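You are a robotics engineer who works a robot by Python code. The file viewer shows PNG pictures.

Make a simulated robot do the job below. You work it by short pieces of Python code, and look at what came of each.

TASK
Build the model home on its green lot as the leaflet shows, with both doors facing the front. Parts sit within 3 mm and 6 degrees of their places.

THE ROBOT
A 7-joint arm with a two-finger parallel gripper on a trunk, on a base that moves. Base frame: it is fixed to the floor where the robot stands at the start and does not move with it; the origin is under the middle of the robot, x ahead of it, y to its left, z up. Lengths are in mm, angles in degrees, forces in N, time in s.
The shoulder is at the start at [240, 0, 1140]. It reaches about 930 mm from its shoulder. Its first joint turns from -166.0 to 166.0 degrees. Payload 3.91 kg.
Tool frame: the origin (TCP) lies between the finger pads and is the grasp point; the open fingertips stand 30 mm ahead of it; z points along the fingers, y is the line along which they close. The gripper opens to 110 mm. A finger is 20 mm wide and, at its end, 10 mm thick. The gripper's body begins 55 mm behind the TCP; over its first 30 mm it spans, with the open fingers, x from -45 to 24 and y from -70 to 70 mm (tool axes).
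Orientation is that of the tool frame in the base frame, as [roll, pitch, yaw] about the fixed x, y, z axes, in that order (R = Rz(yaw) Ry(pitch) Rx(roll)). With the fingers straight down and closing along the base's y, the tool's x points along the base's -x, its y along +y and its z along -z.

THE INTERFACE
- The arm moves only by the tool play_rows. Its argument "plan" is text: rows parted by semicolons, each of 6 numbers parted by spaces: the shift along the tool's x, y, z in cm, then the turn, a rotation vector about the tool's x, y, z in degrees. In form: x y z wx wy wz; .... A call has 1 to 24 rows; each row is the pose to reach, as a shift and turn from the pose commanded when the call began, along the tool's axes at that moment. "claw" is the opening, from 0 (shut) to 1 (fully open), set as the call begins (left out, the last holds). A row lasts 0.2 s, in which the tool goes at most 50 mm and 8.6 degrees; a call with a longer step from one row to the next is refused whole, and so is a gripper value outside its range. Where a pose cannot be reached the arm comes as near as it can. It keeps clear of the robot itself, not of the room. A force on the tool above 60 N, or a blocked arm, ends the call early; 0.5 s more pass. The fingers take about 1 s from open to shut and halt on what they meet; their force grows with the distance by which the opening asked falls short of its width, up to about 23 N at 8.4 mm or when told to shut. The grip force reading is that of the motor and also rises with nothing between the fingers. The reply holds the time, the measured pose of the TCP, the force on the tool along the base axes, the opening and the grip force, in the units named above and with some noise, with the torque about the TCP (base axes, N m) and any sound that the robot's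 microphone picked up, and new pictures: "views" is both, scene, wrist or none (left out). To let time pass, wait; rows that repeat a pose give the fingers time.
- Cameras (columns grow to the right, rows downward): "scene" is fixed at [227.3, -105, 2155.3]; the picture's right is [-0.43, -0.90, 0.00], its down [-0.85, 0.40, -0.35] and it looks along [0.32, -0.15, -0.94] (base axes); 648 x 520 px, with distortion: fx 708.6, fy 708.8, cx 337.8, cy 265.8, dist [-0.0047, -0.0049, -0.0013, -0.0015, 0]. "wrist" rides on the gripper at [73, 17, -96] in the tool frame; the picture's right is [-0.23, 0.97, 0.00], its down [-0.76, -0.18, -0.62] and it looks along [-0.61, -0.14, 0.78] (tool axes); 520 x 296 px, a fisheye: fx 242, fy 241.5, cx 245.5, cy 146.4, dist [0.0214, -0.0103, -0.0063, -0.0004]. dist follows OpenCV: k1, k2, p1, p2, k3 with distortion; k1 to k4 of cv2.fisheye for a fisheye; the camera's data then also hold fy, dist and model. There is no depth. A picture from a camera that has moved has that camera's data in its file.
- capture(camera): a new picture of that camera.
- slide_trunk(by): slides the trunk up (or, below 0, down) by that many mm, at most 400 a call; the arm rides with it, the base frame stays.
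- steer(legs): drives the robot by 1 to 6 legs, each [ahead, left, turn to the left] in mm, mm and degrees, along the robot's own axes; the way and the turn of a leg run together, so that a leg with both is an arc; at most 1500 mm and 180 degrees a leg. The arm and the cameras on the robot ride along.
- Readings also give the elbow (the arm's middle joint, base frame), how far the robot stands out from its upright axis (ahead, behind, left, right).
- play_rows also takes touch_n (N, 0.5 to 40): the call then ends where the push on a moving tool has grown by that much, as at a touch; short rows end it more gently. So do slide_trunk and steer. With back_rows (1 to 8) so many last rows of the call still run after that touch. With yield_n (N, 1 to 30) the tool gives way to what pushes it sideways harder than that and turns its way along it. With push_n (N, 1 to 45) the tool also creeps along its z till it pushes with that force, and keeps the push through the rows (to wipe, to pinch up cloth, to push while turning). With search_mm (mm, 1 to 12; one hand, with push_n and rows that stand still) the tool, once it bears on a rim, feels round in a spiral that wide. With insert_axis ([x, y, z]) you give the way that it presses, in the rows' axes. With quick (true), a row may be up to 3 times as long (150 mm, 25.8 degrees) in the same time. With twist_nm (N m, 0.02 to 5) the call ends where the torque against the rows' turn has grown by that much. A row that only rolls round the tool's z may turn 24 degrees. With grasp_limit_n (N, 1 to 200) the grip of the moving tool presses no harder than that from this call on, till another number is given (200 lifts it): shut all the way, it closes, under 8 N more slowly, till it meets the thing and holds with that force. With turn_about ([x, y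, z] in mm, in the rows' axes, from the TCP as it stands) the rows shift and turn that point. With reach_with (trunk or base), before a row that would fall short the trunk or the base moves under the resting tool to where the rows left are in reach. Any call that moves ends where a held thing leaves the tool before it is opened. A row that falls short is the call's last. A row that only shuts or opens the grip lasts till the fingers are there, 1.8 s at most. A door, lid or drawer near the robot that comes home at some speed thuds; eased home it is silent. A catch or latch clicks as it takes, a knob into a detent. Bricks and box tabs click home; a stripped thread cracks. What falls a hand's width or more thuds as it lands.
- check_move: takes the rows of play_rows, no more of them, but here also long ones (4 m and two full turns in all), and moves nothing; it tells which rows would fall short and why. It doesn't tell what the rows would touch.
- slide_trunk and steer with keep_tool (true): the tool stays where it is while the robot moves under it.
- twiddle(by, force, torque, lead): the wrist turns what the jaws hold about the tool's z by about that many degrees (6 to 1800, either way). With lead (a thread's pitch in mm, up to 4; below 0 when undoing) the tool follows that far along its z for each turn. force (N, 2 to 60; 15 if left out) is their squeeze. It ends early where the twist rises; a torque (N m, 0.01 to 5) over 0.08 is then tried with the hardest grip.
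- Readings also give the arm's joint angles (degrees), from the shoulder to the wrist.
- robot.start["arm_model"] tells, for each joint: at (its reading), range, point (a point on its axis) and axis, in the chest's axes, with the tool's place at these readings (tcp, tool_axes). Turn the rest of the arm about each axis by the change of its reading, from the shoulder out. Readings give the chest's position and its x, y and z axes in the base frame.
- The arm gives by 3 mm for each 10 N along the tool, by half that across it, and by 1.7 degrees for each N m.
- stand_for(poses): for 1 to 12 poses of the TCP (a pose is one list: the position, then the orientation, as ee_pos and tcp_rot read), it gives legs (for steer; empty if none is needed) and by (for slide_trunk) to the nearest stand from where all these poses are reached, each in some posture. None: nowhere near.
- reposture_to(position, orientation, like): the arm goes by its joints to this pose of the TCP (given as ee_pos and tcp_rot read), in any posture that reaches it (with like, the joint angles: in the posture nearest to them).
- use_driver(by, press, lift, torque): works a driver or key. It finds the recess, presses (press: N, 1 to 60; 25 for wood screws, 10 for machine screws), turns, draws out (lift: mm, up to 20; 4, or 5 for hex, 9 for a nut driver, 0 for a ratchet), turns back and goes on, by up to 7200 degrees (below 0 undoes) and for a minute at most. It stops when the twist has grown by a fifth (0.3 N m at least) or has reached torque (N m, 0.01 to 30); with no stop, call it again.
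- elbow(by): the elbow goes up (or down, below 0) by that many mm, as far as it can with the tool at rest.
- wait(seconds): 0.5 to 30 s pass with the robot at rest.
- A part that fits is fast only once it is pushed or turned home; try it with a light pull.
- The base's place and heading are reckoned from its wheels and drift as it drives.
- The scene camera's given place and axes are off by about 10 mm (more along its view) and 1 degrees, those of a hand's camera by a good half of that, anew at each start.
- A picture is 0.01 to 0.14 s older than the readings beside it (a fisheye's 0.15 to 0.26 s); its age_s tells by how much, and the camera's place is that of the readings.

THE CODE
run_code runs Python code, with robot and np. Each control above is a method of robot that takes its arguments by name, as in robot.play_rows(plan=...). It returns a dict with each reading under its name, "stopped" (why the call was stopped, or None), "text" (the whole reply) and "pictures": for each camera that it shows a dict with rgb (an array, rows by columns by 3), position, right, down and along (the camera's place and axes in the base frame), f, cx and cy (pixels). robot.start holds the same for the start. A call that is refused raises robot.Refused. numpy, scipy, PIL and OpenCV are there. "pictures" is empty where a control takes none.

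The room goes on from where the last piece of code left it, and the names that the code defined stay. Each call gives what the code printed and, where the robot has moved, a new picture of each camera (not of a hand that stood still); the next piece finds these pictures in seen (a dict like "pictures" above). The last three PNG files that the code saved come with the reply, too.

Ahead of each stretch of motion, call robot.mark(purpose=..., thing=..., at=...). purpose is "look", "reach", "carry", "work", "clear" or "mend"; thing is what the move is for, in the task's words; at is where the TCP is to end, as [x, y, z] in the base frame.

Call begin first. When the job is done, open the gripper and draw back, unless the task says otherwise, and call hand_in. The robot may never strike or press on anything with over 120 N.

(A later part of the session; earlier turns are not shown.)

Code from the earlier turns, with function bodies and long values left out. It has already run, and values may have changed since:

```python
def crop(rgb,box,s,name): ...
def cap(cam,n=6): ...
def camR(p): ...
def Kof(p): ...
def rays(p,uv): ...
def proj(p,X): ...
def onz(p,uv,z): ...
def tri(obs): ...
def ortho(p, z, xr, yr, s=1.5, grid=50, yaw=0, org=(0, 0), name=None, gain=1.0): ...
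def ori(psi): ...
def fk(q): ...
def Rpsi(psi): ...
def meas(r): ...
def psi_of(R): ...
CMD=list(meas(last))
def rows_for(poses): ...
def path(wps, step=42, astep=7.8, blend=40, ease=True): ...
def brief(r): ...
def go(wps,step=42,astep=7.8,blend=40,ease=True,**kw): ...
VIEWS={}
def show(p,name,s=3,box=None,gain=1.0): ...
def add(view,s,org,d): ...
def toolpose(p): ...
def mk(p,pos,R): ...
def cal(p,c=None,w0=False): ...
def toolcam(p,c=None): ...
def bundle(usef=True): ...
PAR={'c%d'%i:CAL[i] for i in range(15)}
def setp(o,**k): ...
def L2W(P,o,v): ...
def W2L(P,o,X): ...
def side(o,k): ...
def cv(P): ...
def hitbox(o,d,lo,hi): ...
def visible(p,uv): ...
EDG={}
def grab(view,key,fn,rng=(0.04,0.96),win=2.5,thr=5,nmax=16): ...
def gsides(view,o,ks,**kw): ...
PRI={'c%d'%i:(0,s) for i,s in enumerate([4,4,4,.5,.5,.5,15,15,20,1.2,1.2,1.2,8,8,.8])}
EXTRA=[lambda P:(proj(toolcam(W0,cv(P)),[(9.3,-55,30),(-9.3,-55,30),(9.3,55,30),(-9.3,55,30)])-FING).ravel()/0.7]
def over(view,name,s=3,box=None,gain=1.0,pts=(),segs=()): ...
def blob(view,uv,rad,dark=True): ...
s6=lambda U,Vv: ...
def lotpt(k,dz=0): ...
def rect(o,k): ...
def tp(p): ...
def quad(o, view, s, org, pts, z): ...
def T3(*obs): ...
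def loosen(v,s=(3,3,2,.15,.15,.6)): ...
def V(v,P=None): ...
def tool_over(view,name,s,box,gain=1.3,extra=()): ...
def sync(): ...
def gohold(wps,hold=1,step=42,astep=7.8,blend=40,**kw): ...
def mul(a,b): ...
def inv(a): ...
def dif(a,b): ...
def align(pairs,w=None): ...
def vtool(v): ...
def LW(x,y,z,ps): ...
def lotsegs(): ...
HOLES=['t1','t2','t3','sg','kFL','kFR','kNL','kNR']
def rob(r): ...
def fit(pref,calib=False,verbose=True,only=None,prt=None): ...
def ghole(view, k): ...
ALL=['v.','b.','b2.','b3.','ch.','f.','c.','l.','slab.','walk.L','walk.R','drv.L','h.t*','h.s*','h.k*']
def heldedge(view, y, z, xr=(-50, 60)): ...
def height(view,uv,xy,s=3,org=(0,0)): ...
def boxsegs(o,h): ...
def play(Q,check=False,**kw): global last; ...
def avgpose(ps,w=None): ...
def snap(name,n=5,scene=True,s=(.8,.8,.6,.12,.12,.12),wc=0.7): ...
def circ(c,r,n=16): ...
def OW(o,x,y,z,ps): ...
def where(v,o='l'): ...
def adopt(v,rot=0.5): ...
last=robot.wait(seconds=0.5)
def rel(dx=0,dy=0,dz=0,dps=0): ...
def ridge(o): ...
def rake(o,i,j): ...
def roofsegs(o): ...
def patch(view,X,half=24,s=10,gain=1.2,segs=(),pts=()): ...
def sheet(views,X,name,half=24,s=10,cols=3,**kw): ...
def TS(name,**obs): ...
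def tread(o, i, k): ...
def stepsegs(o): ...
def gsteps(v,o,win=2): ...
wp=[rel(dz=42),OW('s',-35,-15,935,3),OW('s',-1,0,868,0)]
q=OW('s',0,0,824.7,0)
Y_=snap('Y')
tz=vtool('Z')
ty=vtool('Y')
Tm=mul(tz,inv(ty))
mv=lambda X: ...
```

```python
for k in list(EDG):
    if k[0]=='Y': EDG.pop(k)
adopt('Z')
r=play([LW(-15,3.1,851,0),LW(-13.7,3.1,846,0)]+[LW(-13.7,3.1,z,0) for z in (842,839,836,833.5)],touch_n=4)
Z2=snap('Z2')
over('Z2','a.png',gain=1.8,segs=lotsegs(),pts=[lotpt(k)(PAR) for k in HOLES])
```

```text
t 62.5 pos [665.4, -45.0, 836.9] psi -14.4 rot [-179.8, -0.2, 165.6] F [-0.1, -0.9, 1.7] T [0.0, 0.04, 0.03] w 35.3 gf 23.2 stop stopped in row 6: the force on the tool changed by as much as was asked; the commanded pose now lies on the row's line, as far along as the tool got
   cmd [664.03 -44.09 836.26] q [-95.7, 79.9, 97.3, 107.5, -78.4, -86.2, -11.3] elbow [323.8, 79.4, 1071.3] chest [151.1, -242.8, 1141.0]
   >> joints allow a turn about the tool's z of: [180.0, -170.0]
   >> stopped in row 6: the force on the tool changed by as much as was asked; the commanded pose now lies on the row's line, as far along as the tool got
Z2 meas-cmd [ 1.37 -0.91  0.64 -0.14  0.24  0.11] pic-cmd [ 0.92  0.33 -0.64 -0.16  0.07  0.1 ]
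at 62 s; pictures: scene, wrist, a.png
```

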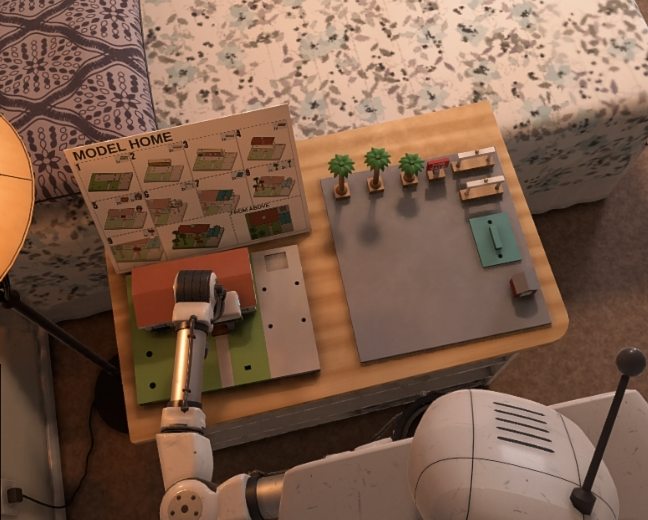

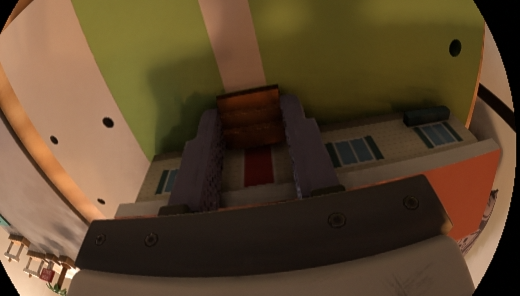

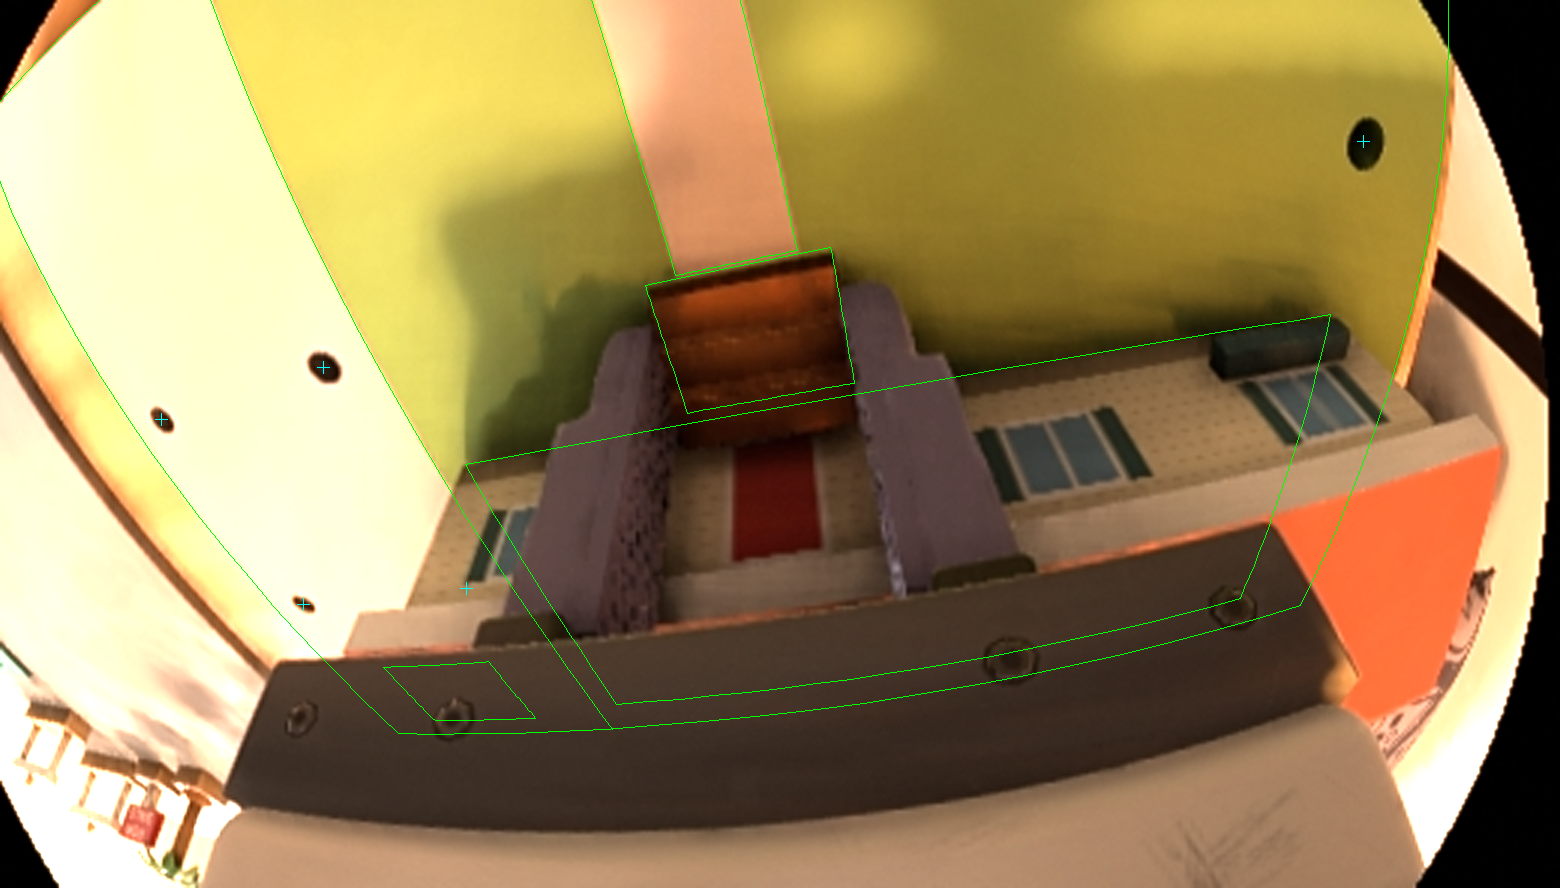

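```python
setp('sh',x=478,y=-640,a=-12,z=815,L=44,W=36,H=15)
def sridge(o): return lambda P:[L2W(P,o,(i*P[o+'.W']/2,0,P[o+'.H'])) for i in (-1,1)]
def srake(o,i,j): return lambda P:[L2W(P,o,(i*P[o+'.W']/2,j*P[o+'.L']/2,0)),L2W(P,o,(i*P[o+'.W']/2,0,P[o+'.H']))]
def post(o,i,j,h): return lambda P:[L2W(P,o,(i*P[o+'.W']/2,j*P[o+'.L']/2,z)) for z in (0,-h)]
def shedsegs(o): return [sridge(o)(PAR)]+[f(PAR) for i in(1,-1) for j in(1,-1) for f in (srake(o,i,j),post(o,i,j,30))]+[side(o,k)(PAR) for k in 'LR']+boxsegs(o,30)[4:]
print(T3(('A',(642,37)),('X',(103,473)),('Y',(42,559))),T3(('A',(716,90)),('X',(172,478)),('Y',(103,567))),T3(('A',(680,146)),('X',(181,552)),('Y',(114,648))))
sheet(['SU','A','X','Y','W1','W0'],[478,-640,810],'a.png',half=30,s=8,gain=1.3,segs=shedsegs('sh'))
```

```text
(array([ 464.28, -613.04,  818.75]), [array([-0.2,  0.8]), array([0.3, 0.2]), array([-0.9, -0.9])]) (array([ 500.56, -621.35,  817.22]), [array([-0.2,  1.4]), array([-0.8, -0.8]), array([-0.2, -0.6])]) (array([ 496.78, -643.39,  832.56]), [array([0.1, 0.1]), array([-1.1,  0. ]), array([ 1.1, -0.1])])
at 62 s; pictures: a.png
```

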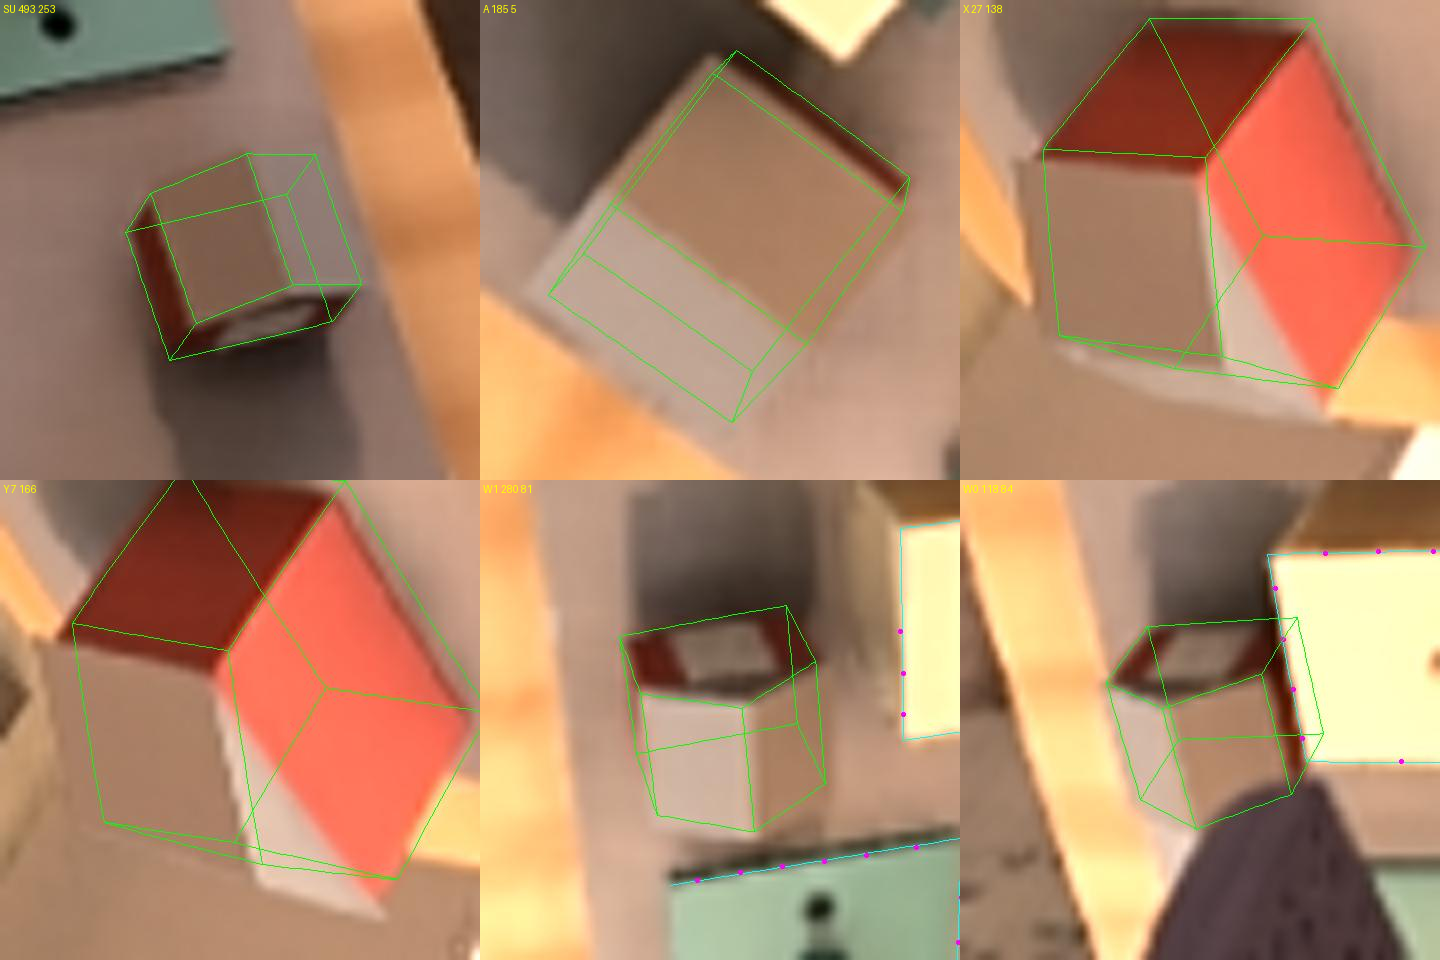

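```python
setp('sh',x=477.5,y=-639.5,z=818,W=40,L=44,H=15)
def gshed(v,o,win=2,ks='LRr',rk=((1,1),(1,-1),(-1,1),(-1,-1))):
    for k in ks:
        if k=='r': grab(v,'shr',sridge(o),rng=(.1,.9),win=win,thr=3)
        else: grab(v,'sh'+k,side(o,k),rng=(.1,.9),win=win,thr=3)
    for i,j in rk: grab(v,'shk%d%d'%(i,j),srake(o,i,j),rng=(.1,.9),win=win,thr=3)
for it in range(2):
    gshed('A','sh',1.5); gshed('SU','sh',1); gshed('X','sh',2,'L',((1,1),)); gshed('Y','sh',2,'L',((1,1),)); fit(['sh.'],verbose=it==1)
robot.mark(purpose="clear",thing="front steps",at=list(rel(dx=-10,dz=50)[:3]))
play([rel(dz=.7)],claw=48/110)
robot.mark(purpose="reach",thing="shed",at=[PAR['sh.x'],PAR['sh.y'],832])
gohold([rel(dx=-14,dz=58),OW('sh',0,40,895,0),OW('sh',0,0,878,0)],blend=[25,30],claw=56/110)
A2=snap('A2'); ALL.append('sh.')
for it in range(2):
    gshed('A2','sh',4-2*it); gsides('A2','c','NFLR',win=4-2*it)
    fit(ALL,True,it==1,prt=['sh.','v.A2'])
where('A2','sh')
over('A2','a.png'); show(VIEWS['SA2'],'b.png',6,(115,235,335,415),1.4)
```

```text
sh.x=477.47(0.11), sh.y=-638.89(0.14), sh.a=-13.79(0.39), sh.z=820.46(0.24), sh.L=47.89(0.37), sh.W=39.94(0.20), sh.H=11.30(0.50)
bad: {} rms 0.23 n 16
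t 63.2 pos [665.4, -45.0, 836.9] psi -14.4 rot [-179.8, -0.2, 165.6] F [0.7, 0.0, 0.2] T [-0.02, 0.01, 0.03] w 47.8 gf 0.0 stop None
   cmd [664.03 -44.09 836.96] q [-95.7, 79.9, 97.3, 107.5, -78.4, -86.2, -11.4] elbow [323.8, 79.4, 1071.3] chest [151.1, -242.7, 1141.1]
   >> joints allow a turn about the tool's z of: [180.0, -170.0]
t 67.2 pos [478.0, -638.9, 877.7] psi -13.7 rot [180.0, -0.2, 166.3] F [0.4, -0.2, 0.1] T [0.0, 0.01, 0.05] w 55.6 gf 0.1 stop None
   cmd [ 477.47 -638.89  878.  ] q [-13.3, 76.0, 90.1, 116.0, -77.5, -95.9, -101.2] elbow [601.4, -297.8, 1052.0] chest [151.0, -242.8, 1141.1]
   >> joints allow a turn about the tool's z of: [270.0, -70.0]
A2 meas-cmd [ 0.53 -0.01 -0.3   0.05  0.19  0.09] pic-cmd [ 0.21  0.03 -0.4  -0.11  0.06  0.08]
v.A2=0.00(0.47), sh.x=477.62(0.39), sh.y=-639.58(0.39), sh.a=-13.59(0.26), sh.z=820.13(0.52), sh.L=47.99(0.25), sh.W=39.99(0.16), sh.H=11.38(0.44), v.A20=0.13(0.46), v.A21=2.35(0.41), v.A22=-0.10(0.47), v.A23=0.15(0.11), v.A24=-0.07(0.11), v.A25=0.03(0.10)
bad: {('Q', 'rk11'): 0.74, ('Q', 'st0N'): 0.68, ('X', 'st1N'): 0.73, ('A2', 'shr'): 0.81} rms 0.18 n 289
tcp in sh [-0.46  3.03 57.51] z 877.6 psi -0.11 [179.88  -0.05 166.31] vs cmd [ 0.41  2.36 -0.36  0.13  0.02  0.1 ]
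at 67 s; pictures: scene, wrist, a.png, b.png
```

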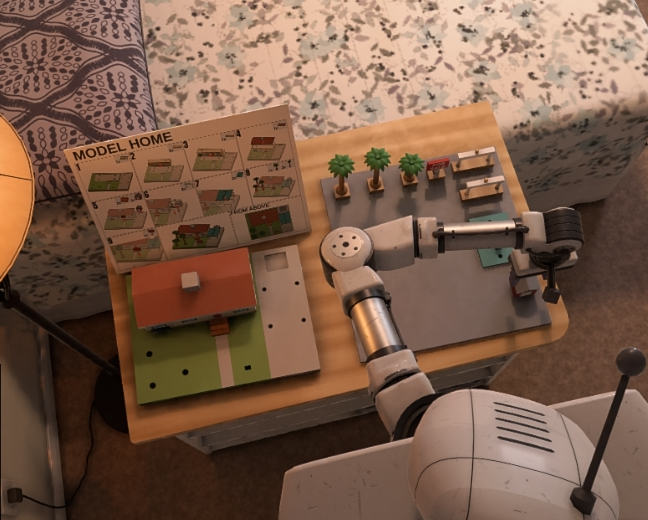

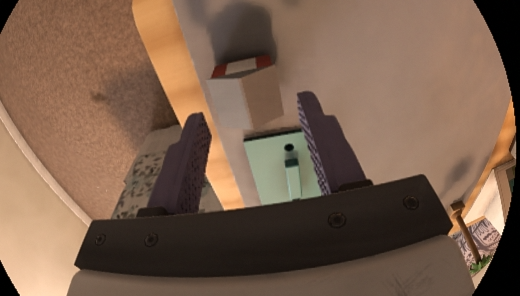

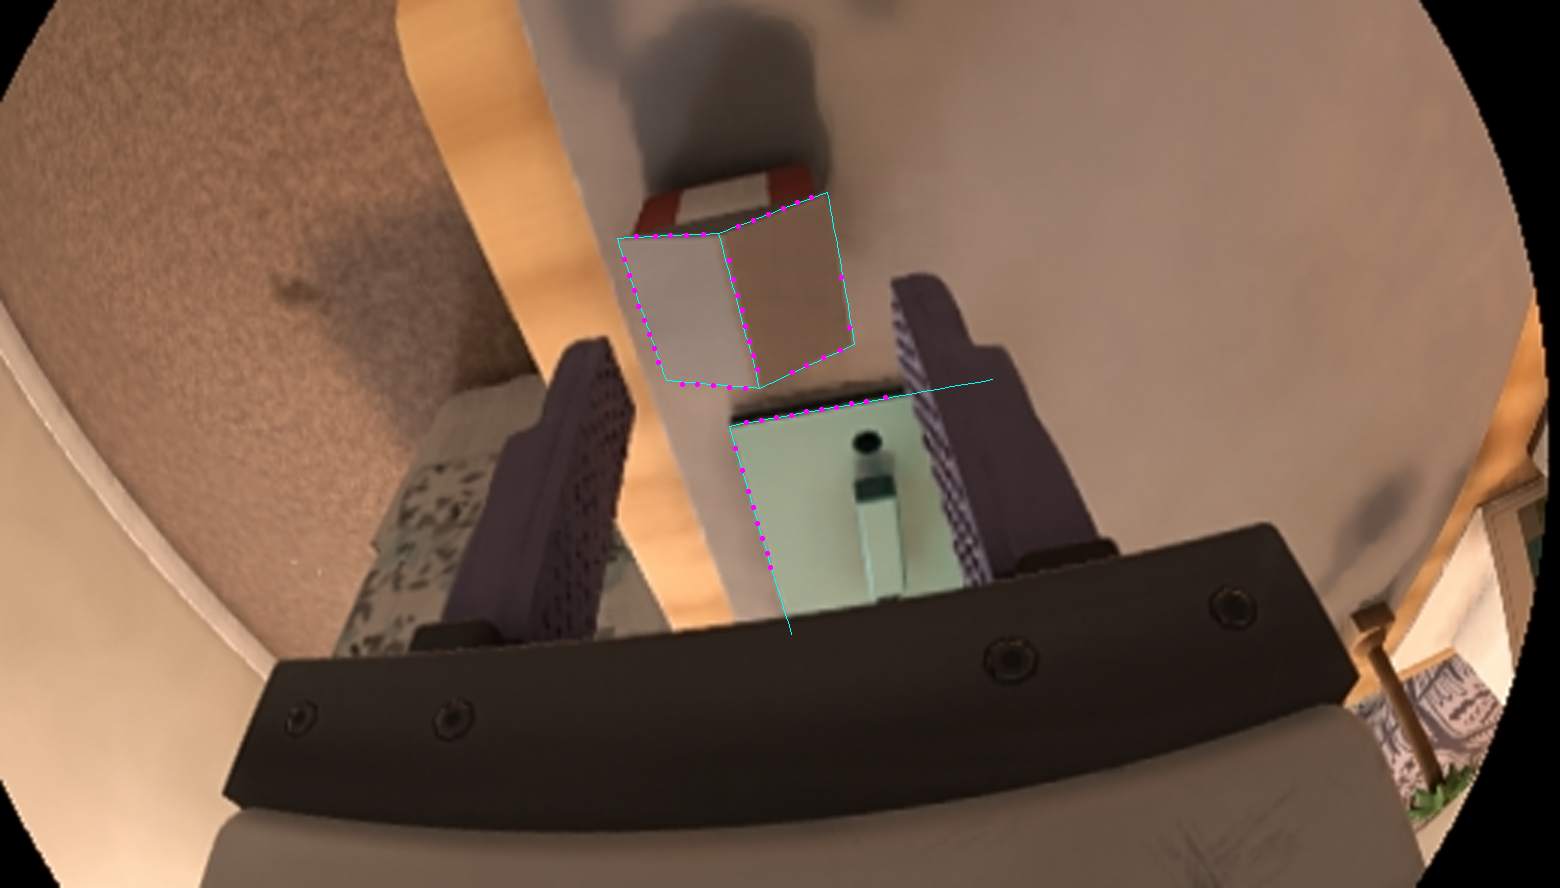

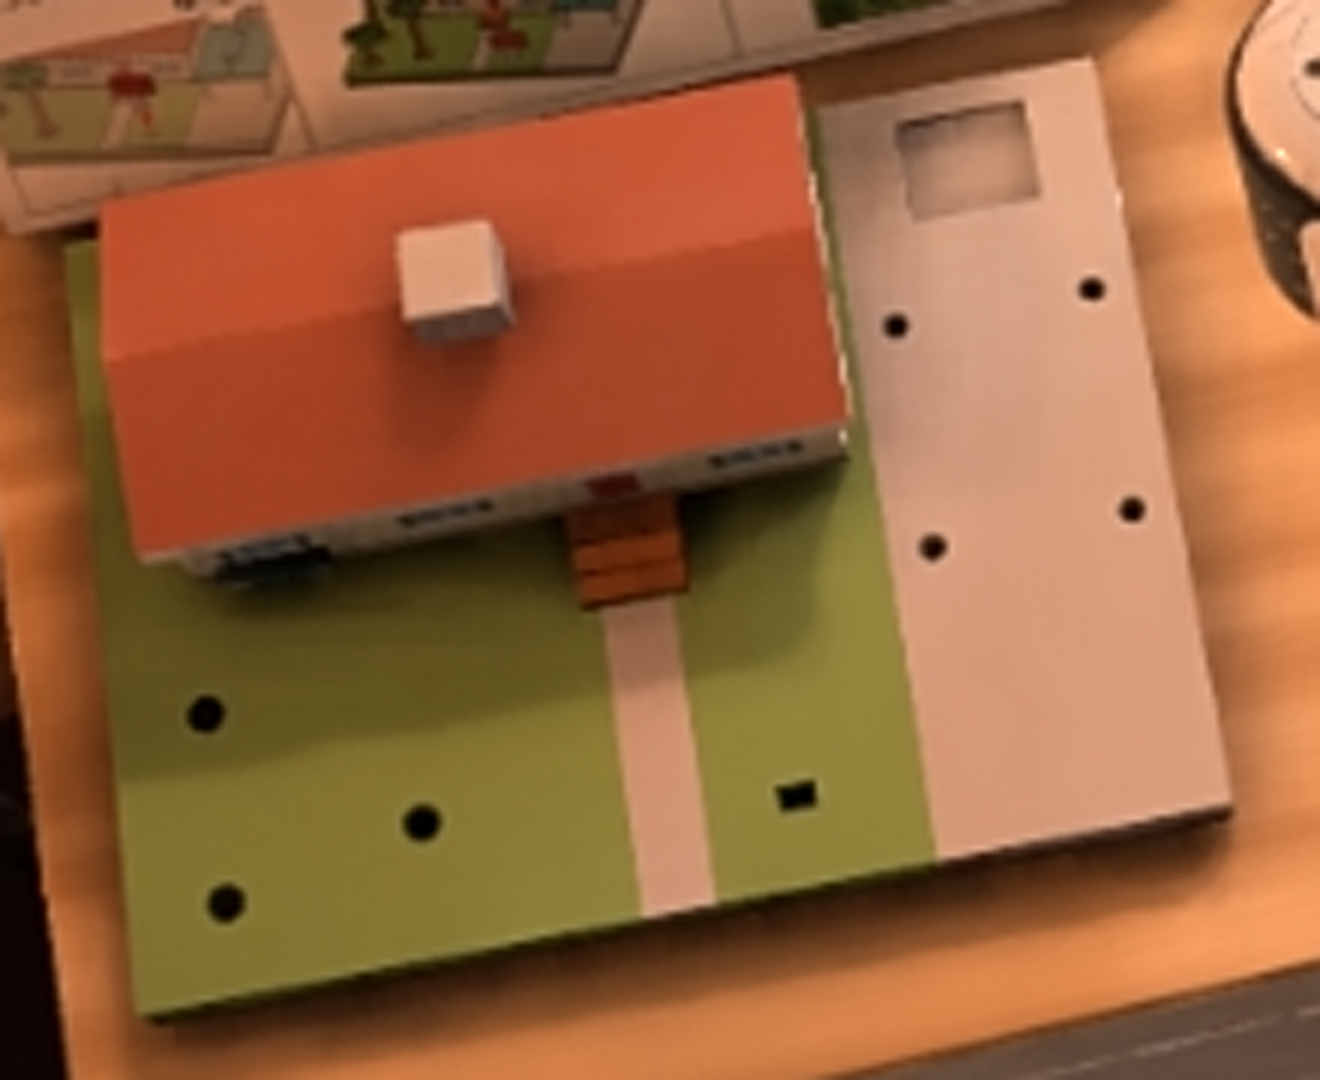

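```python
loosen('A2',(1,3,1.5,.12,.12,.12)); fit(ALL,True,prt=['sh.','v.A2'])
CMD[0]=CMD[0]+[.4,.2,-.3]
q=OW('sh',0,0,838,0)
go([q],step=18)
play([q],claw=0)
B2=snap('B2')
show(B2,'a.png')
if 43<last['gripper_width']<49:
    robot.mark(purpose="carry",thing="shed",at=list(LW(105.3,-131,849,0)[:3]))
    gohold([OW('sh',0,5,888,0),LW(65,-165,890,0),LW(92,-133,878,0)],blend=[22,30],hold=2)
    C2=snap('C2')
    over('C2','b.png',segs=lotsegs(),pts=[lotpt(k)(PAR) for k in HOLES])
```

```text
v.A2=-0.10(0.47), sh.x=477.53(0.41), sh.y=-639.01(0.42), sh.a=-13.63(0.26), sh.z=820.29(0.53), sh.L=47.91(0.25), sh.W=40.01(0.17), sh.H=11.34(0.44), v.A20=0.06(0.51), v.A21=3.17(0.48), v.A22=0.19(0.69), v.A23=0.10(0.12), v.A24=-0.06(0.11), v.A25=0.02(0.10)
bad: {('Q', 'rk11'): 0.74, ('Q', 'st0N'): 0.68, ('X', 'st1N'): 0.72, ('A2', 'shr'): 0.94} rms 0.18 n 289
t 68.3 pos [476.4, -638.2, 837.8] psi -13.7 rot [-179.8, -0.3, 166.3] F [-0.1, 0.7, 0.1] T [0.01, -0.02, 0.0] w 55.6 gf 0.0 stop None
   cmd [ 477.53 -639.01  838.  ] q [-13.9, 72.9, 94.1, 114.6, -72.9, -93.3, -100.0] elbow [589.7, -294.7, 1033.6] chest [151.1, -242.7, 1141.1]
   >> joints allow a turn about the tool's z of: [270.0, -80.0]
t 69.6 pos [476.4, -638.1, 837.8] psi -13.7 rot [-179.8, -0.3, 166.3] F [0.0, -0.5, -0.3] T [-0.01, -0.01, 0.02] w 46.5 gf 23.4 stop None
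   cmd [ 477.53 -639.01  838.  ] q [-13.9, 72.9, 94.1, 114.7, -72.9, -93.3, -100.0] elbow [589.7, -294.7, 1033.6] chest [151.1, -242.7, 1141.1]
   >> mean force: [-0.08, -0.06, 0.16]
   >> joints allow a turn about the tool's z of: [270.0, -80.0]
B2 meas-cmd [-1.13  0.91 -0.2  -0.12  0.34 -0.07] pic-cmd [-0.17  0.39  0.96 -0.33  0.2  -0.07]
t 73.1 pos [732.5, -202.8, 877.4] psi -14.5 rot [-179.9, -0.1, 165.5] F [0.2, -0.2, -0.2] T [0.0, -0.01, -0.02] w 46.5 gf 22.9 stop None
   cmd [ 732.24 -202.33  878.  ] q [-73.6, 81.1, 91.6, 105.7, -80.9, -90.8, -30.6] elbow [452.4, 25.0, 1083.7] chest [151.1, -242.7, 1141.1]
   >> mean force: [0.51, -0.04, -0.51]
   >> joints allow a turn about the tool's z of: [200.0, -150.0]
C2 meas-cmd [ 0.26 -0.47 -0.6  -0.07  0.12  0.02] pic-cmd [ 1.05  0.69  0.34 -0.09 -0.08  0.1 ]
at 73 s; pictures: scene, wrist, a.png, b.png
```

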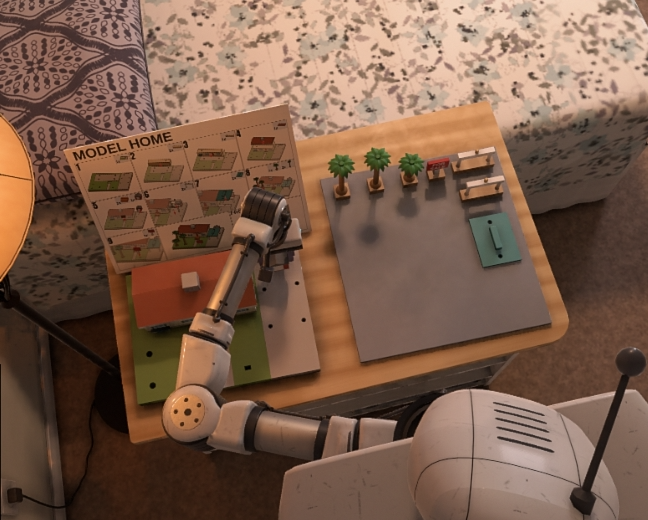

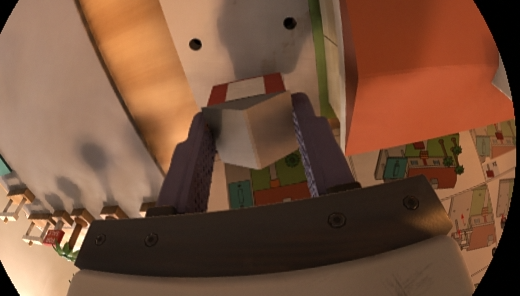

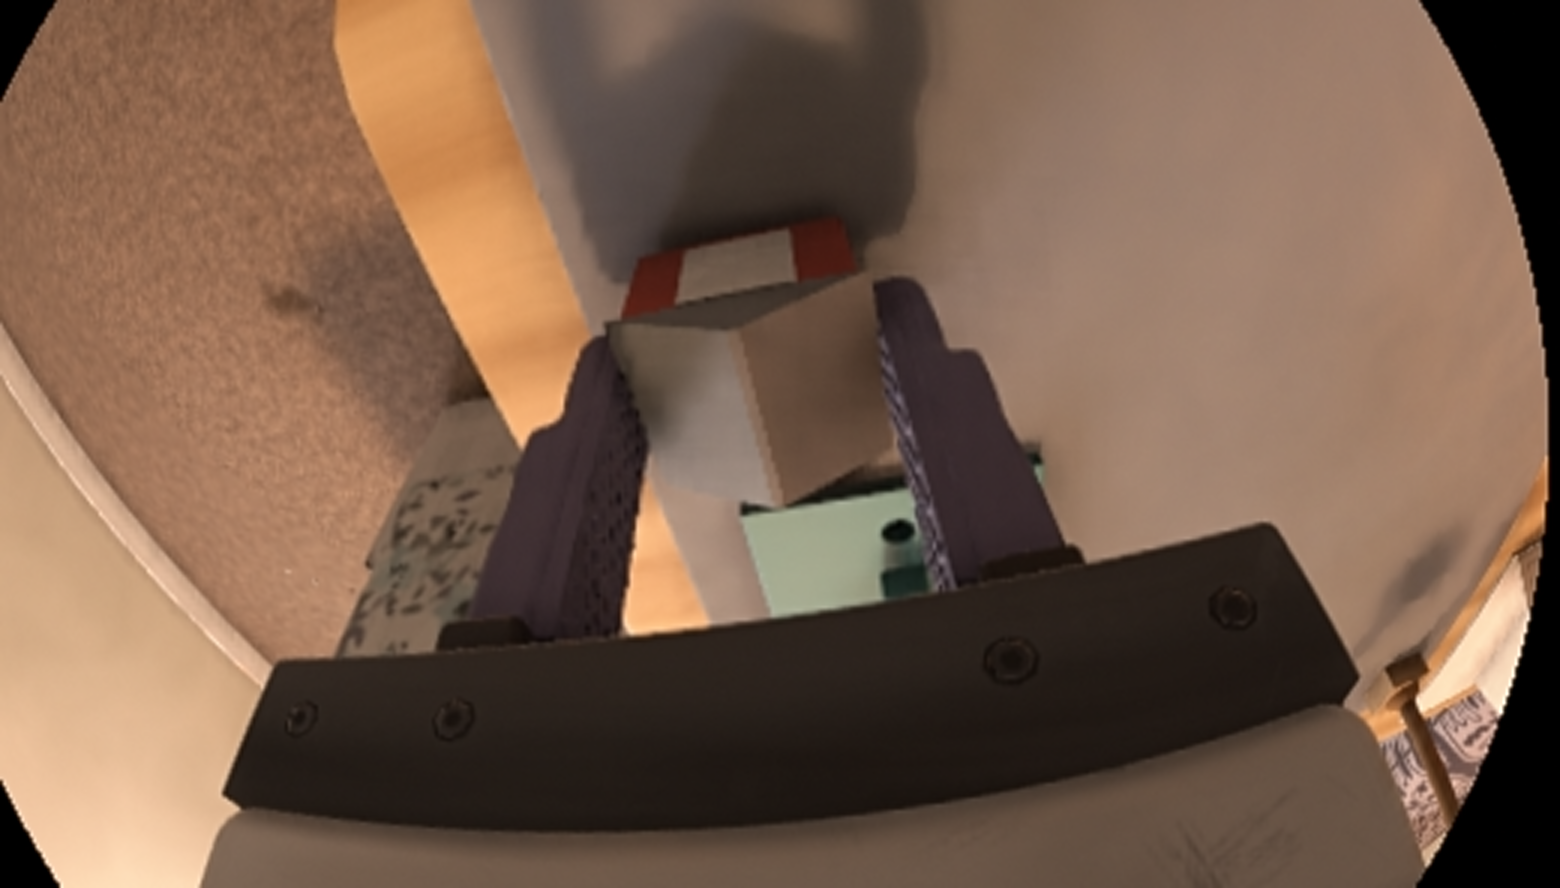

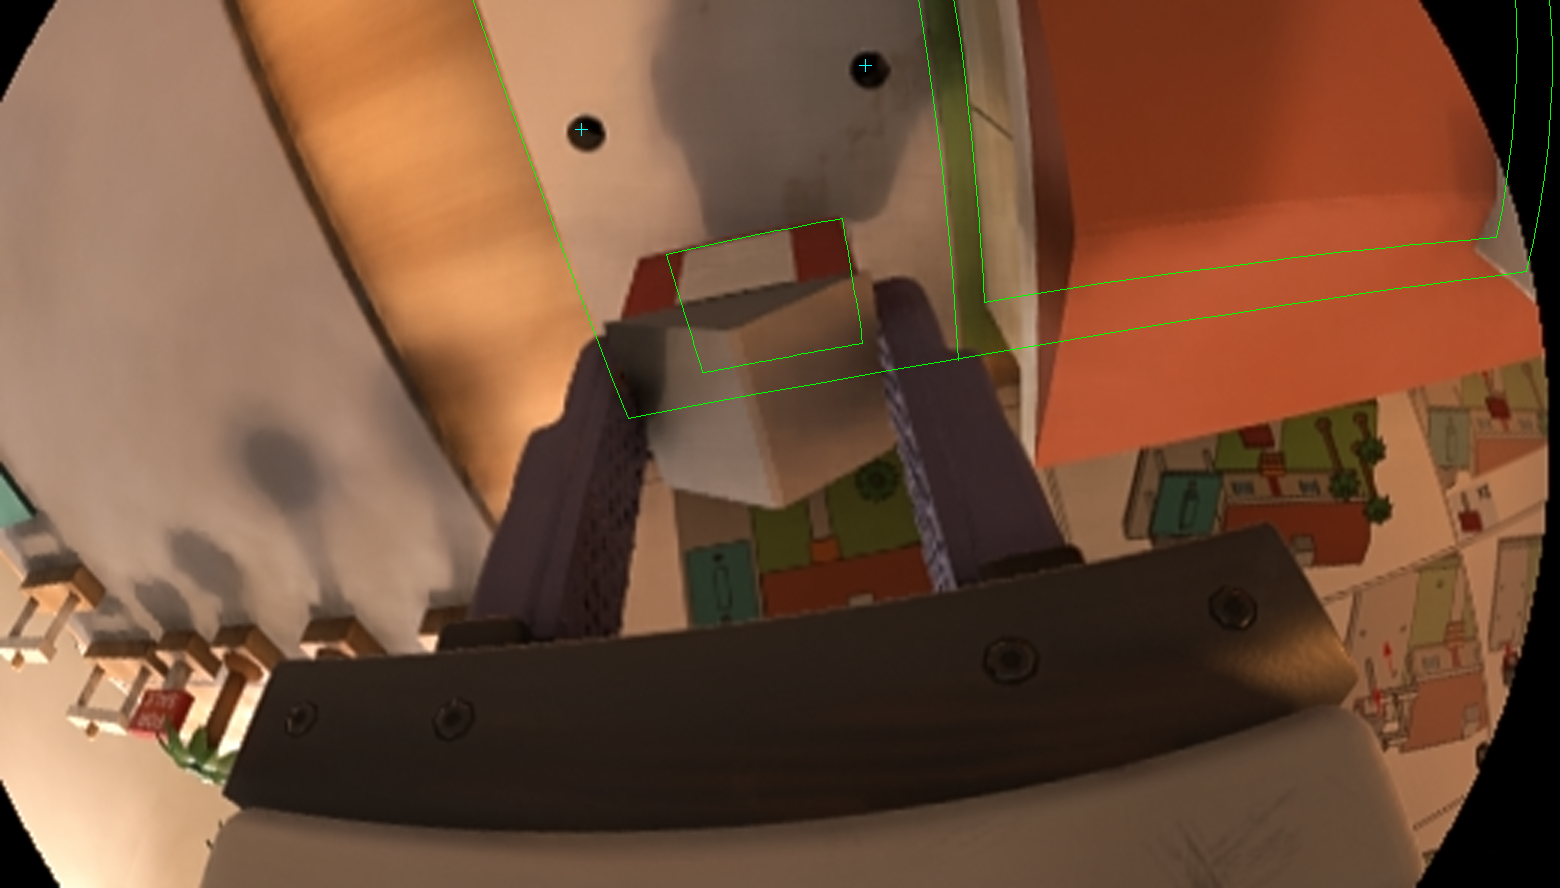

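```python
t,R=vtool('C2'); setp('sc',x=t[0],y=t[1],a=psi_of(R),z=t[2]-18,L=48,W=40,H=11.6)
for k in 'LWH': PRI['sc.'+k]=(PAR['sc.'+k],.15)
ALL+=['sc.','pk2.']
for it in range(2):
    for k in ('kFL','kFR'): ghole('C2',k)
    gsides('C2','l','R',rng=(.5,.85)); grab('C2','drvL',rect('drv','L'),rng=(.6,.9),thr=2)
    gshed('C2','sc',3-it,'r',((1,1),(1,-1),(-1,1))); gsides('C2','sc','N',win=3-it,thr=3)
    for k in 'NR': grab('Q','pk2'+k,rect('pk2',k),rng=(.1,.9),win=2,thr=2); grab('S1','pk2'+k,rect('pk2',k),rng=(.1,.9),win=1,thr=2)
    grab('S1','pk2L',rect('pk2','L'),rng=(.1,.9),win=1,thr=2); grab('S1','pk2F',rect('pk2','F'),rng=(.1,.9),win=.8,thr=2)
    fit(ALL,True,it==1,prt=['v.C2','sc.','pk2.','h.k'])
where('C2'); where('C2','sc'); print(W2L(PAR,'l',L2W(PAR,'sc',(0,0,0))))
body=[(L2W(PAR,'sc',(-18,22,-35)),L2W(PAR,'sc',(-18,-22,-35)))]+[(L2W(PAR,'sc',(-18,j,-35)),L2W(PAR,'sc',(-18,j,0))) for j in(22,-22)]
sheet(['C2'],L2W(PAR,'sc',(0,0,0)),'a.png',half=60,s=7,gain=1.5,segs=body)
sheet(['Q','S1'],L2W(PAR,'l',(106,-131,0)),'b.png',half=24,s=10,gain=1.2,segs=[rect('pk2',k)(PAR) for k in 'NFLR']+[side('l',k)(PAR) for k in 'FR'])
```

```text
C2 kFL off [1.25 0.8 ] dia 9.1
C2 kFR off [1.21 0.66] dia 9.3
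C2 kFL off [0.04 0.01] dia 9.0
C2 kFR off [ 0.04 -0.03] dia 9.3
h.kFLx=50.06(0.27), h.kFLy=-97.16(0.24), h.kFRx=50.08(0.26), h.kFRy=-165.14(0.25), h.kNLx=-29.83(0.22), h.kNLy=-97.15(0.23), h.kNRx=-29.90(0.26), h.kNRy=-165.10(0.27), pk2.F=124.51(0.29), pk2.N=86.37(0.27), pk2.L=-108.22(0.32), pk2.R=-154.06(0.29), v.C2=0.10(0.29), v.C20=-1.17(0.34), v.C21=-0.44(0.31), v.C22=-0.05(0.39), v.C23=0.03(0.12), v.C24=0.01(0.12), v.C25=0.01(0.11), sc.x=731.76(0.50), sc.y=-201.65(0.37), sc.a=-14.52(0.36), sc.z=861.76(0.76), sc.L=48.00(0.15), sc.W=39.99(0.15), sc.H=11.65(0.14)
bad: {('Q', 'rk11'): 0.73, ('Q', 'st0N'): 0.67, ('X', 'st1N'): 0.73, ('A2', 'shr'): 0.94, ('C2', 'shk1-1'): 0.63} rms 0.19 n 303
tcp in l [  91.38 -133.55   76.27] z 877.9 psi 0.06 [-179.97   -0.02  165.54] vs cmd [-0.68 -0.36 -0.14 -0.03  0.03  0.06]
tcp in sc [ 0.06 -1.06 16.1 ] z 877.9 psi 0.06 [-179.97   -0.02  165.54] vs cmd [-0.68 -0.36 -0.14 -0.03  0.03  0.06]
[  91.32 -132.49   60.18]
at 73 s; pictures: a.png, b.png
```

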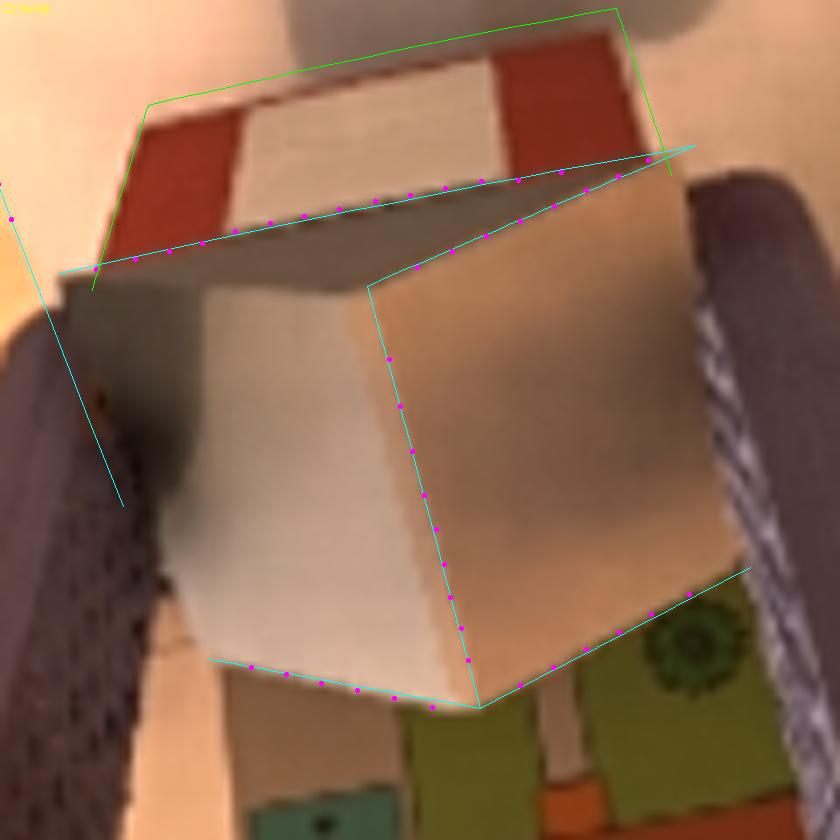

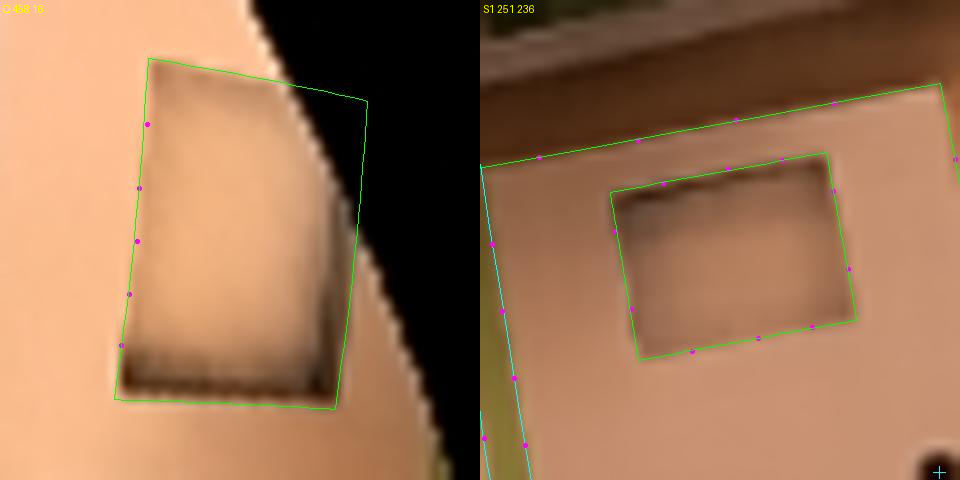

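```python
adopt('C2')
go([LW(104.6,-131.4,862,0)],step=12)
r=play([LW(104.6,-131.4,z,0) for z in (858,854.5,851.5,848.5,846)],touch_n=4)
D2=snap('D2')
over('D2','a.png',gain=1.3,segs=lotsegs(),pts=[lotpt(k)(PAR) for k in HOLES])
```

```text
t 73.9 pos [744.5, -205.2, 861.1] psi -14.4 rot [-179.9, -0.1, 165.6] F [-0.5, -0.1, -0.1] T [0.0, 0.0, -0.02] w 46.5 gf 22.8 stop None
   cmd [ 744.89 -203.92  862.  ] q [-71.8, 79.9, 92.5, 102.5, -79.6, -89.7, -29.4] elbow [462.4, 19.2, 1075.9] chest [151.2, -242.7, 1141.1]
   >> joints allow a turn about the tool's z of: [200.0, -150.0]
t 75.5 pos [744.7, -202.3, 848.4] psi -14.4 rot [-179.9, -0.1, 165.6] F [-0.4, 0.6, 0.3] T [-0.01, 0.05, -0.02] w 46.5 gf 23.0 stop stopped in row 5: the force on the tool changed by as much as was asked; the commanded pose now lies on the row's line, as far along as the tool got
   cmd [ 744.89 -203.92  849.13] q [-71.9, 78.7, 93.5, 102.0, -78.3, -89.0, -29.1] elbow [459.1, 20.7, 1067.5] chest [151.0, -242.8, 1141.1]
   >> joints allow a turn about the tool's z of: [200.0, -150.0]
   >> stopped in row 5: the force on the tool changed by as much as was asked; the commanded pose now lies on the row's line, as far along as the tool got
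D2 meas-cmd [-0.19  1.62 -0.73 -0.07  0.12  0.12] pic-cmd [ 0.29  0.4   0.72 -0.05 -0.11  0.16]
at 76 s; pictures: scene, wrist, a.png
```

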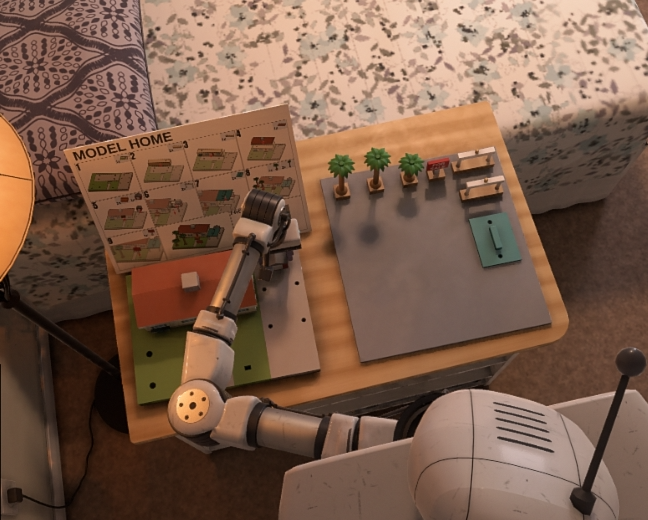

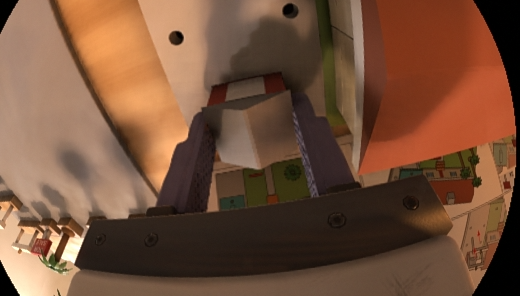

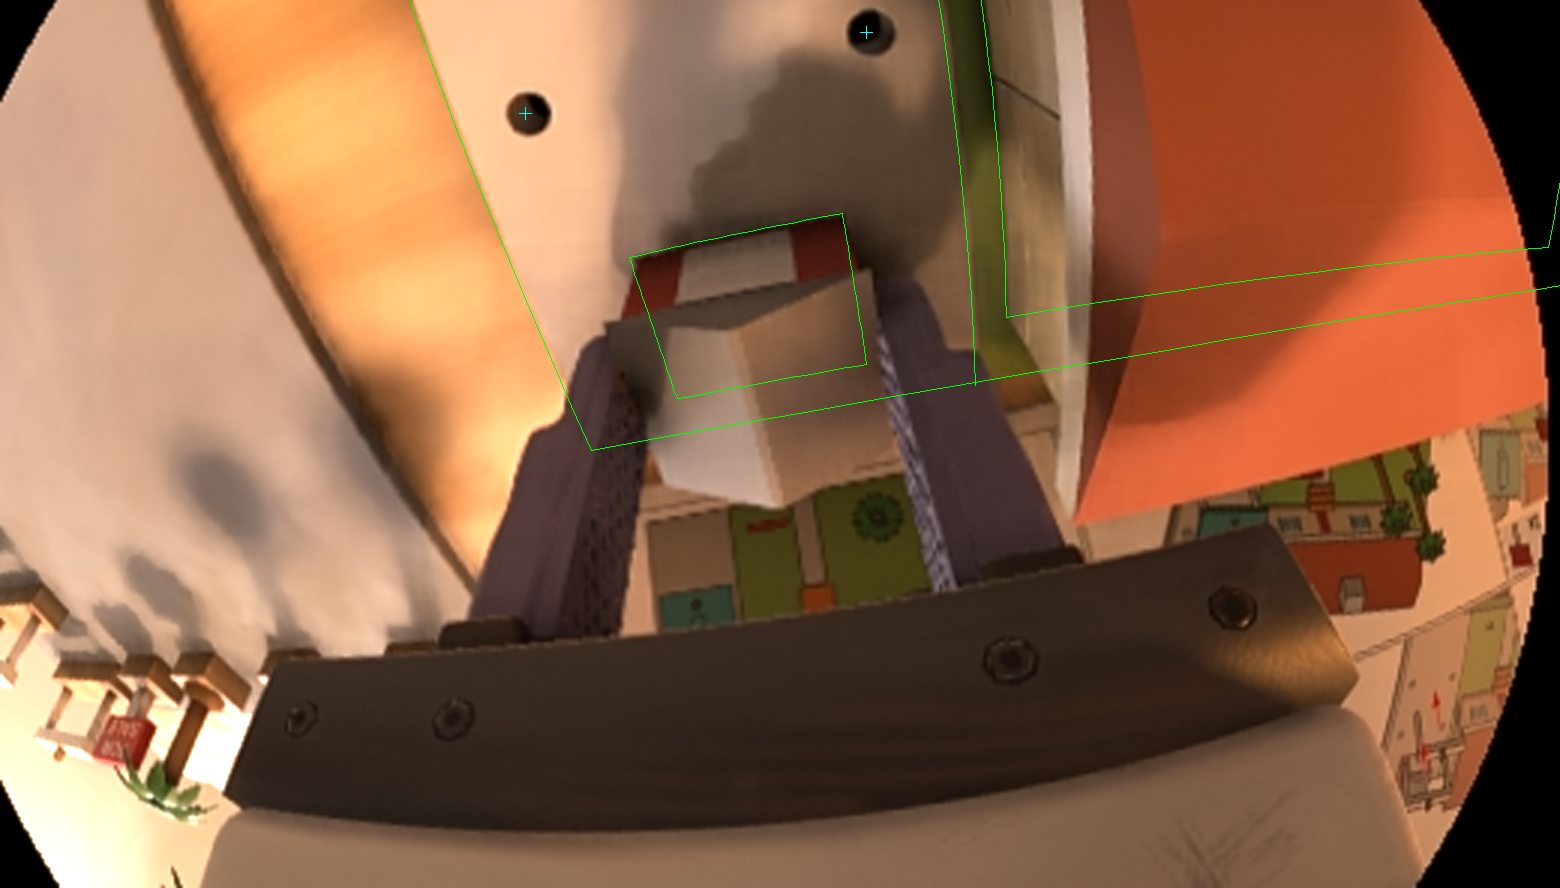

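```python
for k in ('kFL','kFR'): ghole('D2',k)
gsides('D2','l','R',rng=(.55,.85))
for k in list(EDG):
    if k[0]=='C2' and k[1][:2] in('sh','sc'): EDG.pop(k)
ALL.remove('sc.'); ALL+=['k1.','k2.']
EXTRA.append(lambda P:np.array([P['k1.z']-P['k2.z'],P['k1.L']-P['k2.L'],P['k1.W']-P['k2.W']])/0.1)
for o in ('k1','k2'):
    gsides('SU',o,'LR',win=1); gsides('SU',o,'NF',win=1,rng=[(.04,.4),(.62,.96)]); gsides('X',o,'L',rng=(.1,.9),win=2); gsides('X',o,'NF',rng=(.03,.4) if o=='k1' else (.02,.12),win=2)
gsides('Q','k1','NL',win=1.5); gsides('I','k1','N',win=1.5); gsides('A','k1','R',win=1.5)
fit(ALL,True,prt=['k1.','k2.','v.D2']); where('D2')
robot.mark(purpose="clear",thing="shed",at=list(rel(dz=50)[:3]))
play([rel(dz=.5)],claw=56/110)
robot.mark(purpose="reach",thing="carport frame",at=[PAR['k1.x'],PAR['k1.y'],862])
gohold([rel(dy=-5,dz=60),OW('k1',-6,45,912,-88),OW('k1',0,0,896,-90)],blend=[22,30],hold=2)
E2=snap('E2')
for it in range(2):
    for o in ('k1','k2'): gsides('E2',o,'L',rng=(.1,.9),win=3-it); gsides('E2',o,'NF',rng=[(.03,.4),(.7,.97)],win=3-it)
    gsides('E2','c','NLR',win=3-it)
    fit(ALL,True,it==1,prt=['k1.','k2.','v.E2'])
where('E2','k1')
over('E2','a.png'); show(VIEWS['SE2'],'b.png',6,(115,235,335,415),1.4)
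```

```text
D2 kFL off [0.21 0.8 ] dia 8.8
D2 kFR off [0.22 0.67] dia 9.2
v.D2=-0.25(0.26), k1.x=702.25(0.43), k1.y=-668.79(0.48), k1.a=-13.86(0.27), k1.z=847.70(0.52), k1.L=79.73(0.27), k1.W=11.68(0.15), k2.x=770.11(0.48), k2.y=-685.44(0.52), k2.a=-13.77(0.35), k2.z=847.70(0.53), k2.L=79.71(0.27), k2.W=11.68(0.17), v.D20=-0.32(0.30), v.D21=-0.58(0.31), v.D22=-0.10(0.41), v.D23=-0.01(0.12), v.D24=0.01(0.12), v.D25=0.02(0.11)
bad: {('Q', 'rk11'): 0.73, ('Q', 'st0N'): 0.69, ('X', 'st1N'): 0.76, ('A2', 'shr'): 0.95} rms 0.18 n 318
tcp in l [ 104.27 -131.33   47.44] z 849.0 psi 0.12 [-179.94    0.    165.6 ] vs cmd [-0.28  0.17 -0.1  -0.06  0.01  0.12]
t 76.3 pos [744.9, -203.3, 849.5] psi -14.4 rot [-179.9, -0.1, 165.6] F [0.3, -0.4, 0.4] T [0.02, -0.01, 0.0] w 55.6 gf 0.0 stop None
   cmd [ 744.89 -203.92  849.63] q [-71.7, 78.7, 93.4, 101.8, -78.3, -89.0, -29.0] elbow [459.6, 19.4, 1066.5] chest [151.1, -242.7, 1141.1]
   >> joints allow a turn about the tool's z of: [200.0, -150.0]
t 80.0 pos [701.4, -668.7, 895.7] psi -103.7 rot [179.9, -0.1, 76.3] F [-0.5, -0.6, 0.2] T [0.01, -0.01, 0.01] w 55.6 gf 0.1 stop None
   cmd [ 702.25 -668.79  896.  ] q [-9.8, 84.6, 89.1, 76.8, -84.3, -89.7, 23.9] elbow [606.3, -319.6, 1105.2] chest [151.1, -242.7, 1140.7]
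   >> mean force: [0.34, -0.39, -0.31]
   >> joints allow a turn about the tool's z of: [140.0, -200.0]
E2 meas-cmd [-0.85  0.09 -0.3   0.07 -0.12  0.16] pic-cmd [-0.11  0.36 -0.32  0.01 -0.17  0.09]
v.E2=-0.41(0.26), k1.x=702.36(0.39), k1.y=-668.94(0.42), k1.a=-13.71(0.19), k1.z=847.58(0.49), k1.L=79.64(0.26), k1.W=11.83(0.11), k2.x=770.16(0.44), k2.y=-685.55(0.47), k2.a=-13.78(0.23), k2.z=847.57(0.50), k2.L=79.62(0.26), k2.W=11.78(0.12), v.E20=-0.05(0.38), v.E21=0.04(0.38), v.E22=-0.02(0.35), v.E23=-0.06(0.11), v.E24=-0.05(0.09), v.E25=0.03(0.08)
bad: {('Q', 'rk11'): 0.73, ('Q', 'st0N'): 0.68, ('X', 'st1N'): 0.76, ('A2', 'shr'): 0.95} rms 0.18 n 327
tcp in k1 [-0.58  0.23 48.17] z 895.7 psi -90.03 [179.84  -0.01  76.26] vs cmd [-0.4   0.2  -0.25 -0.03 -0.16  0.12]
at 80 s; pictures: scene, wrist, a.png, b.png
```

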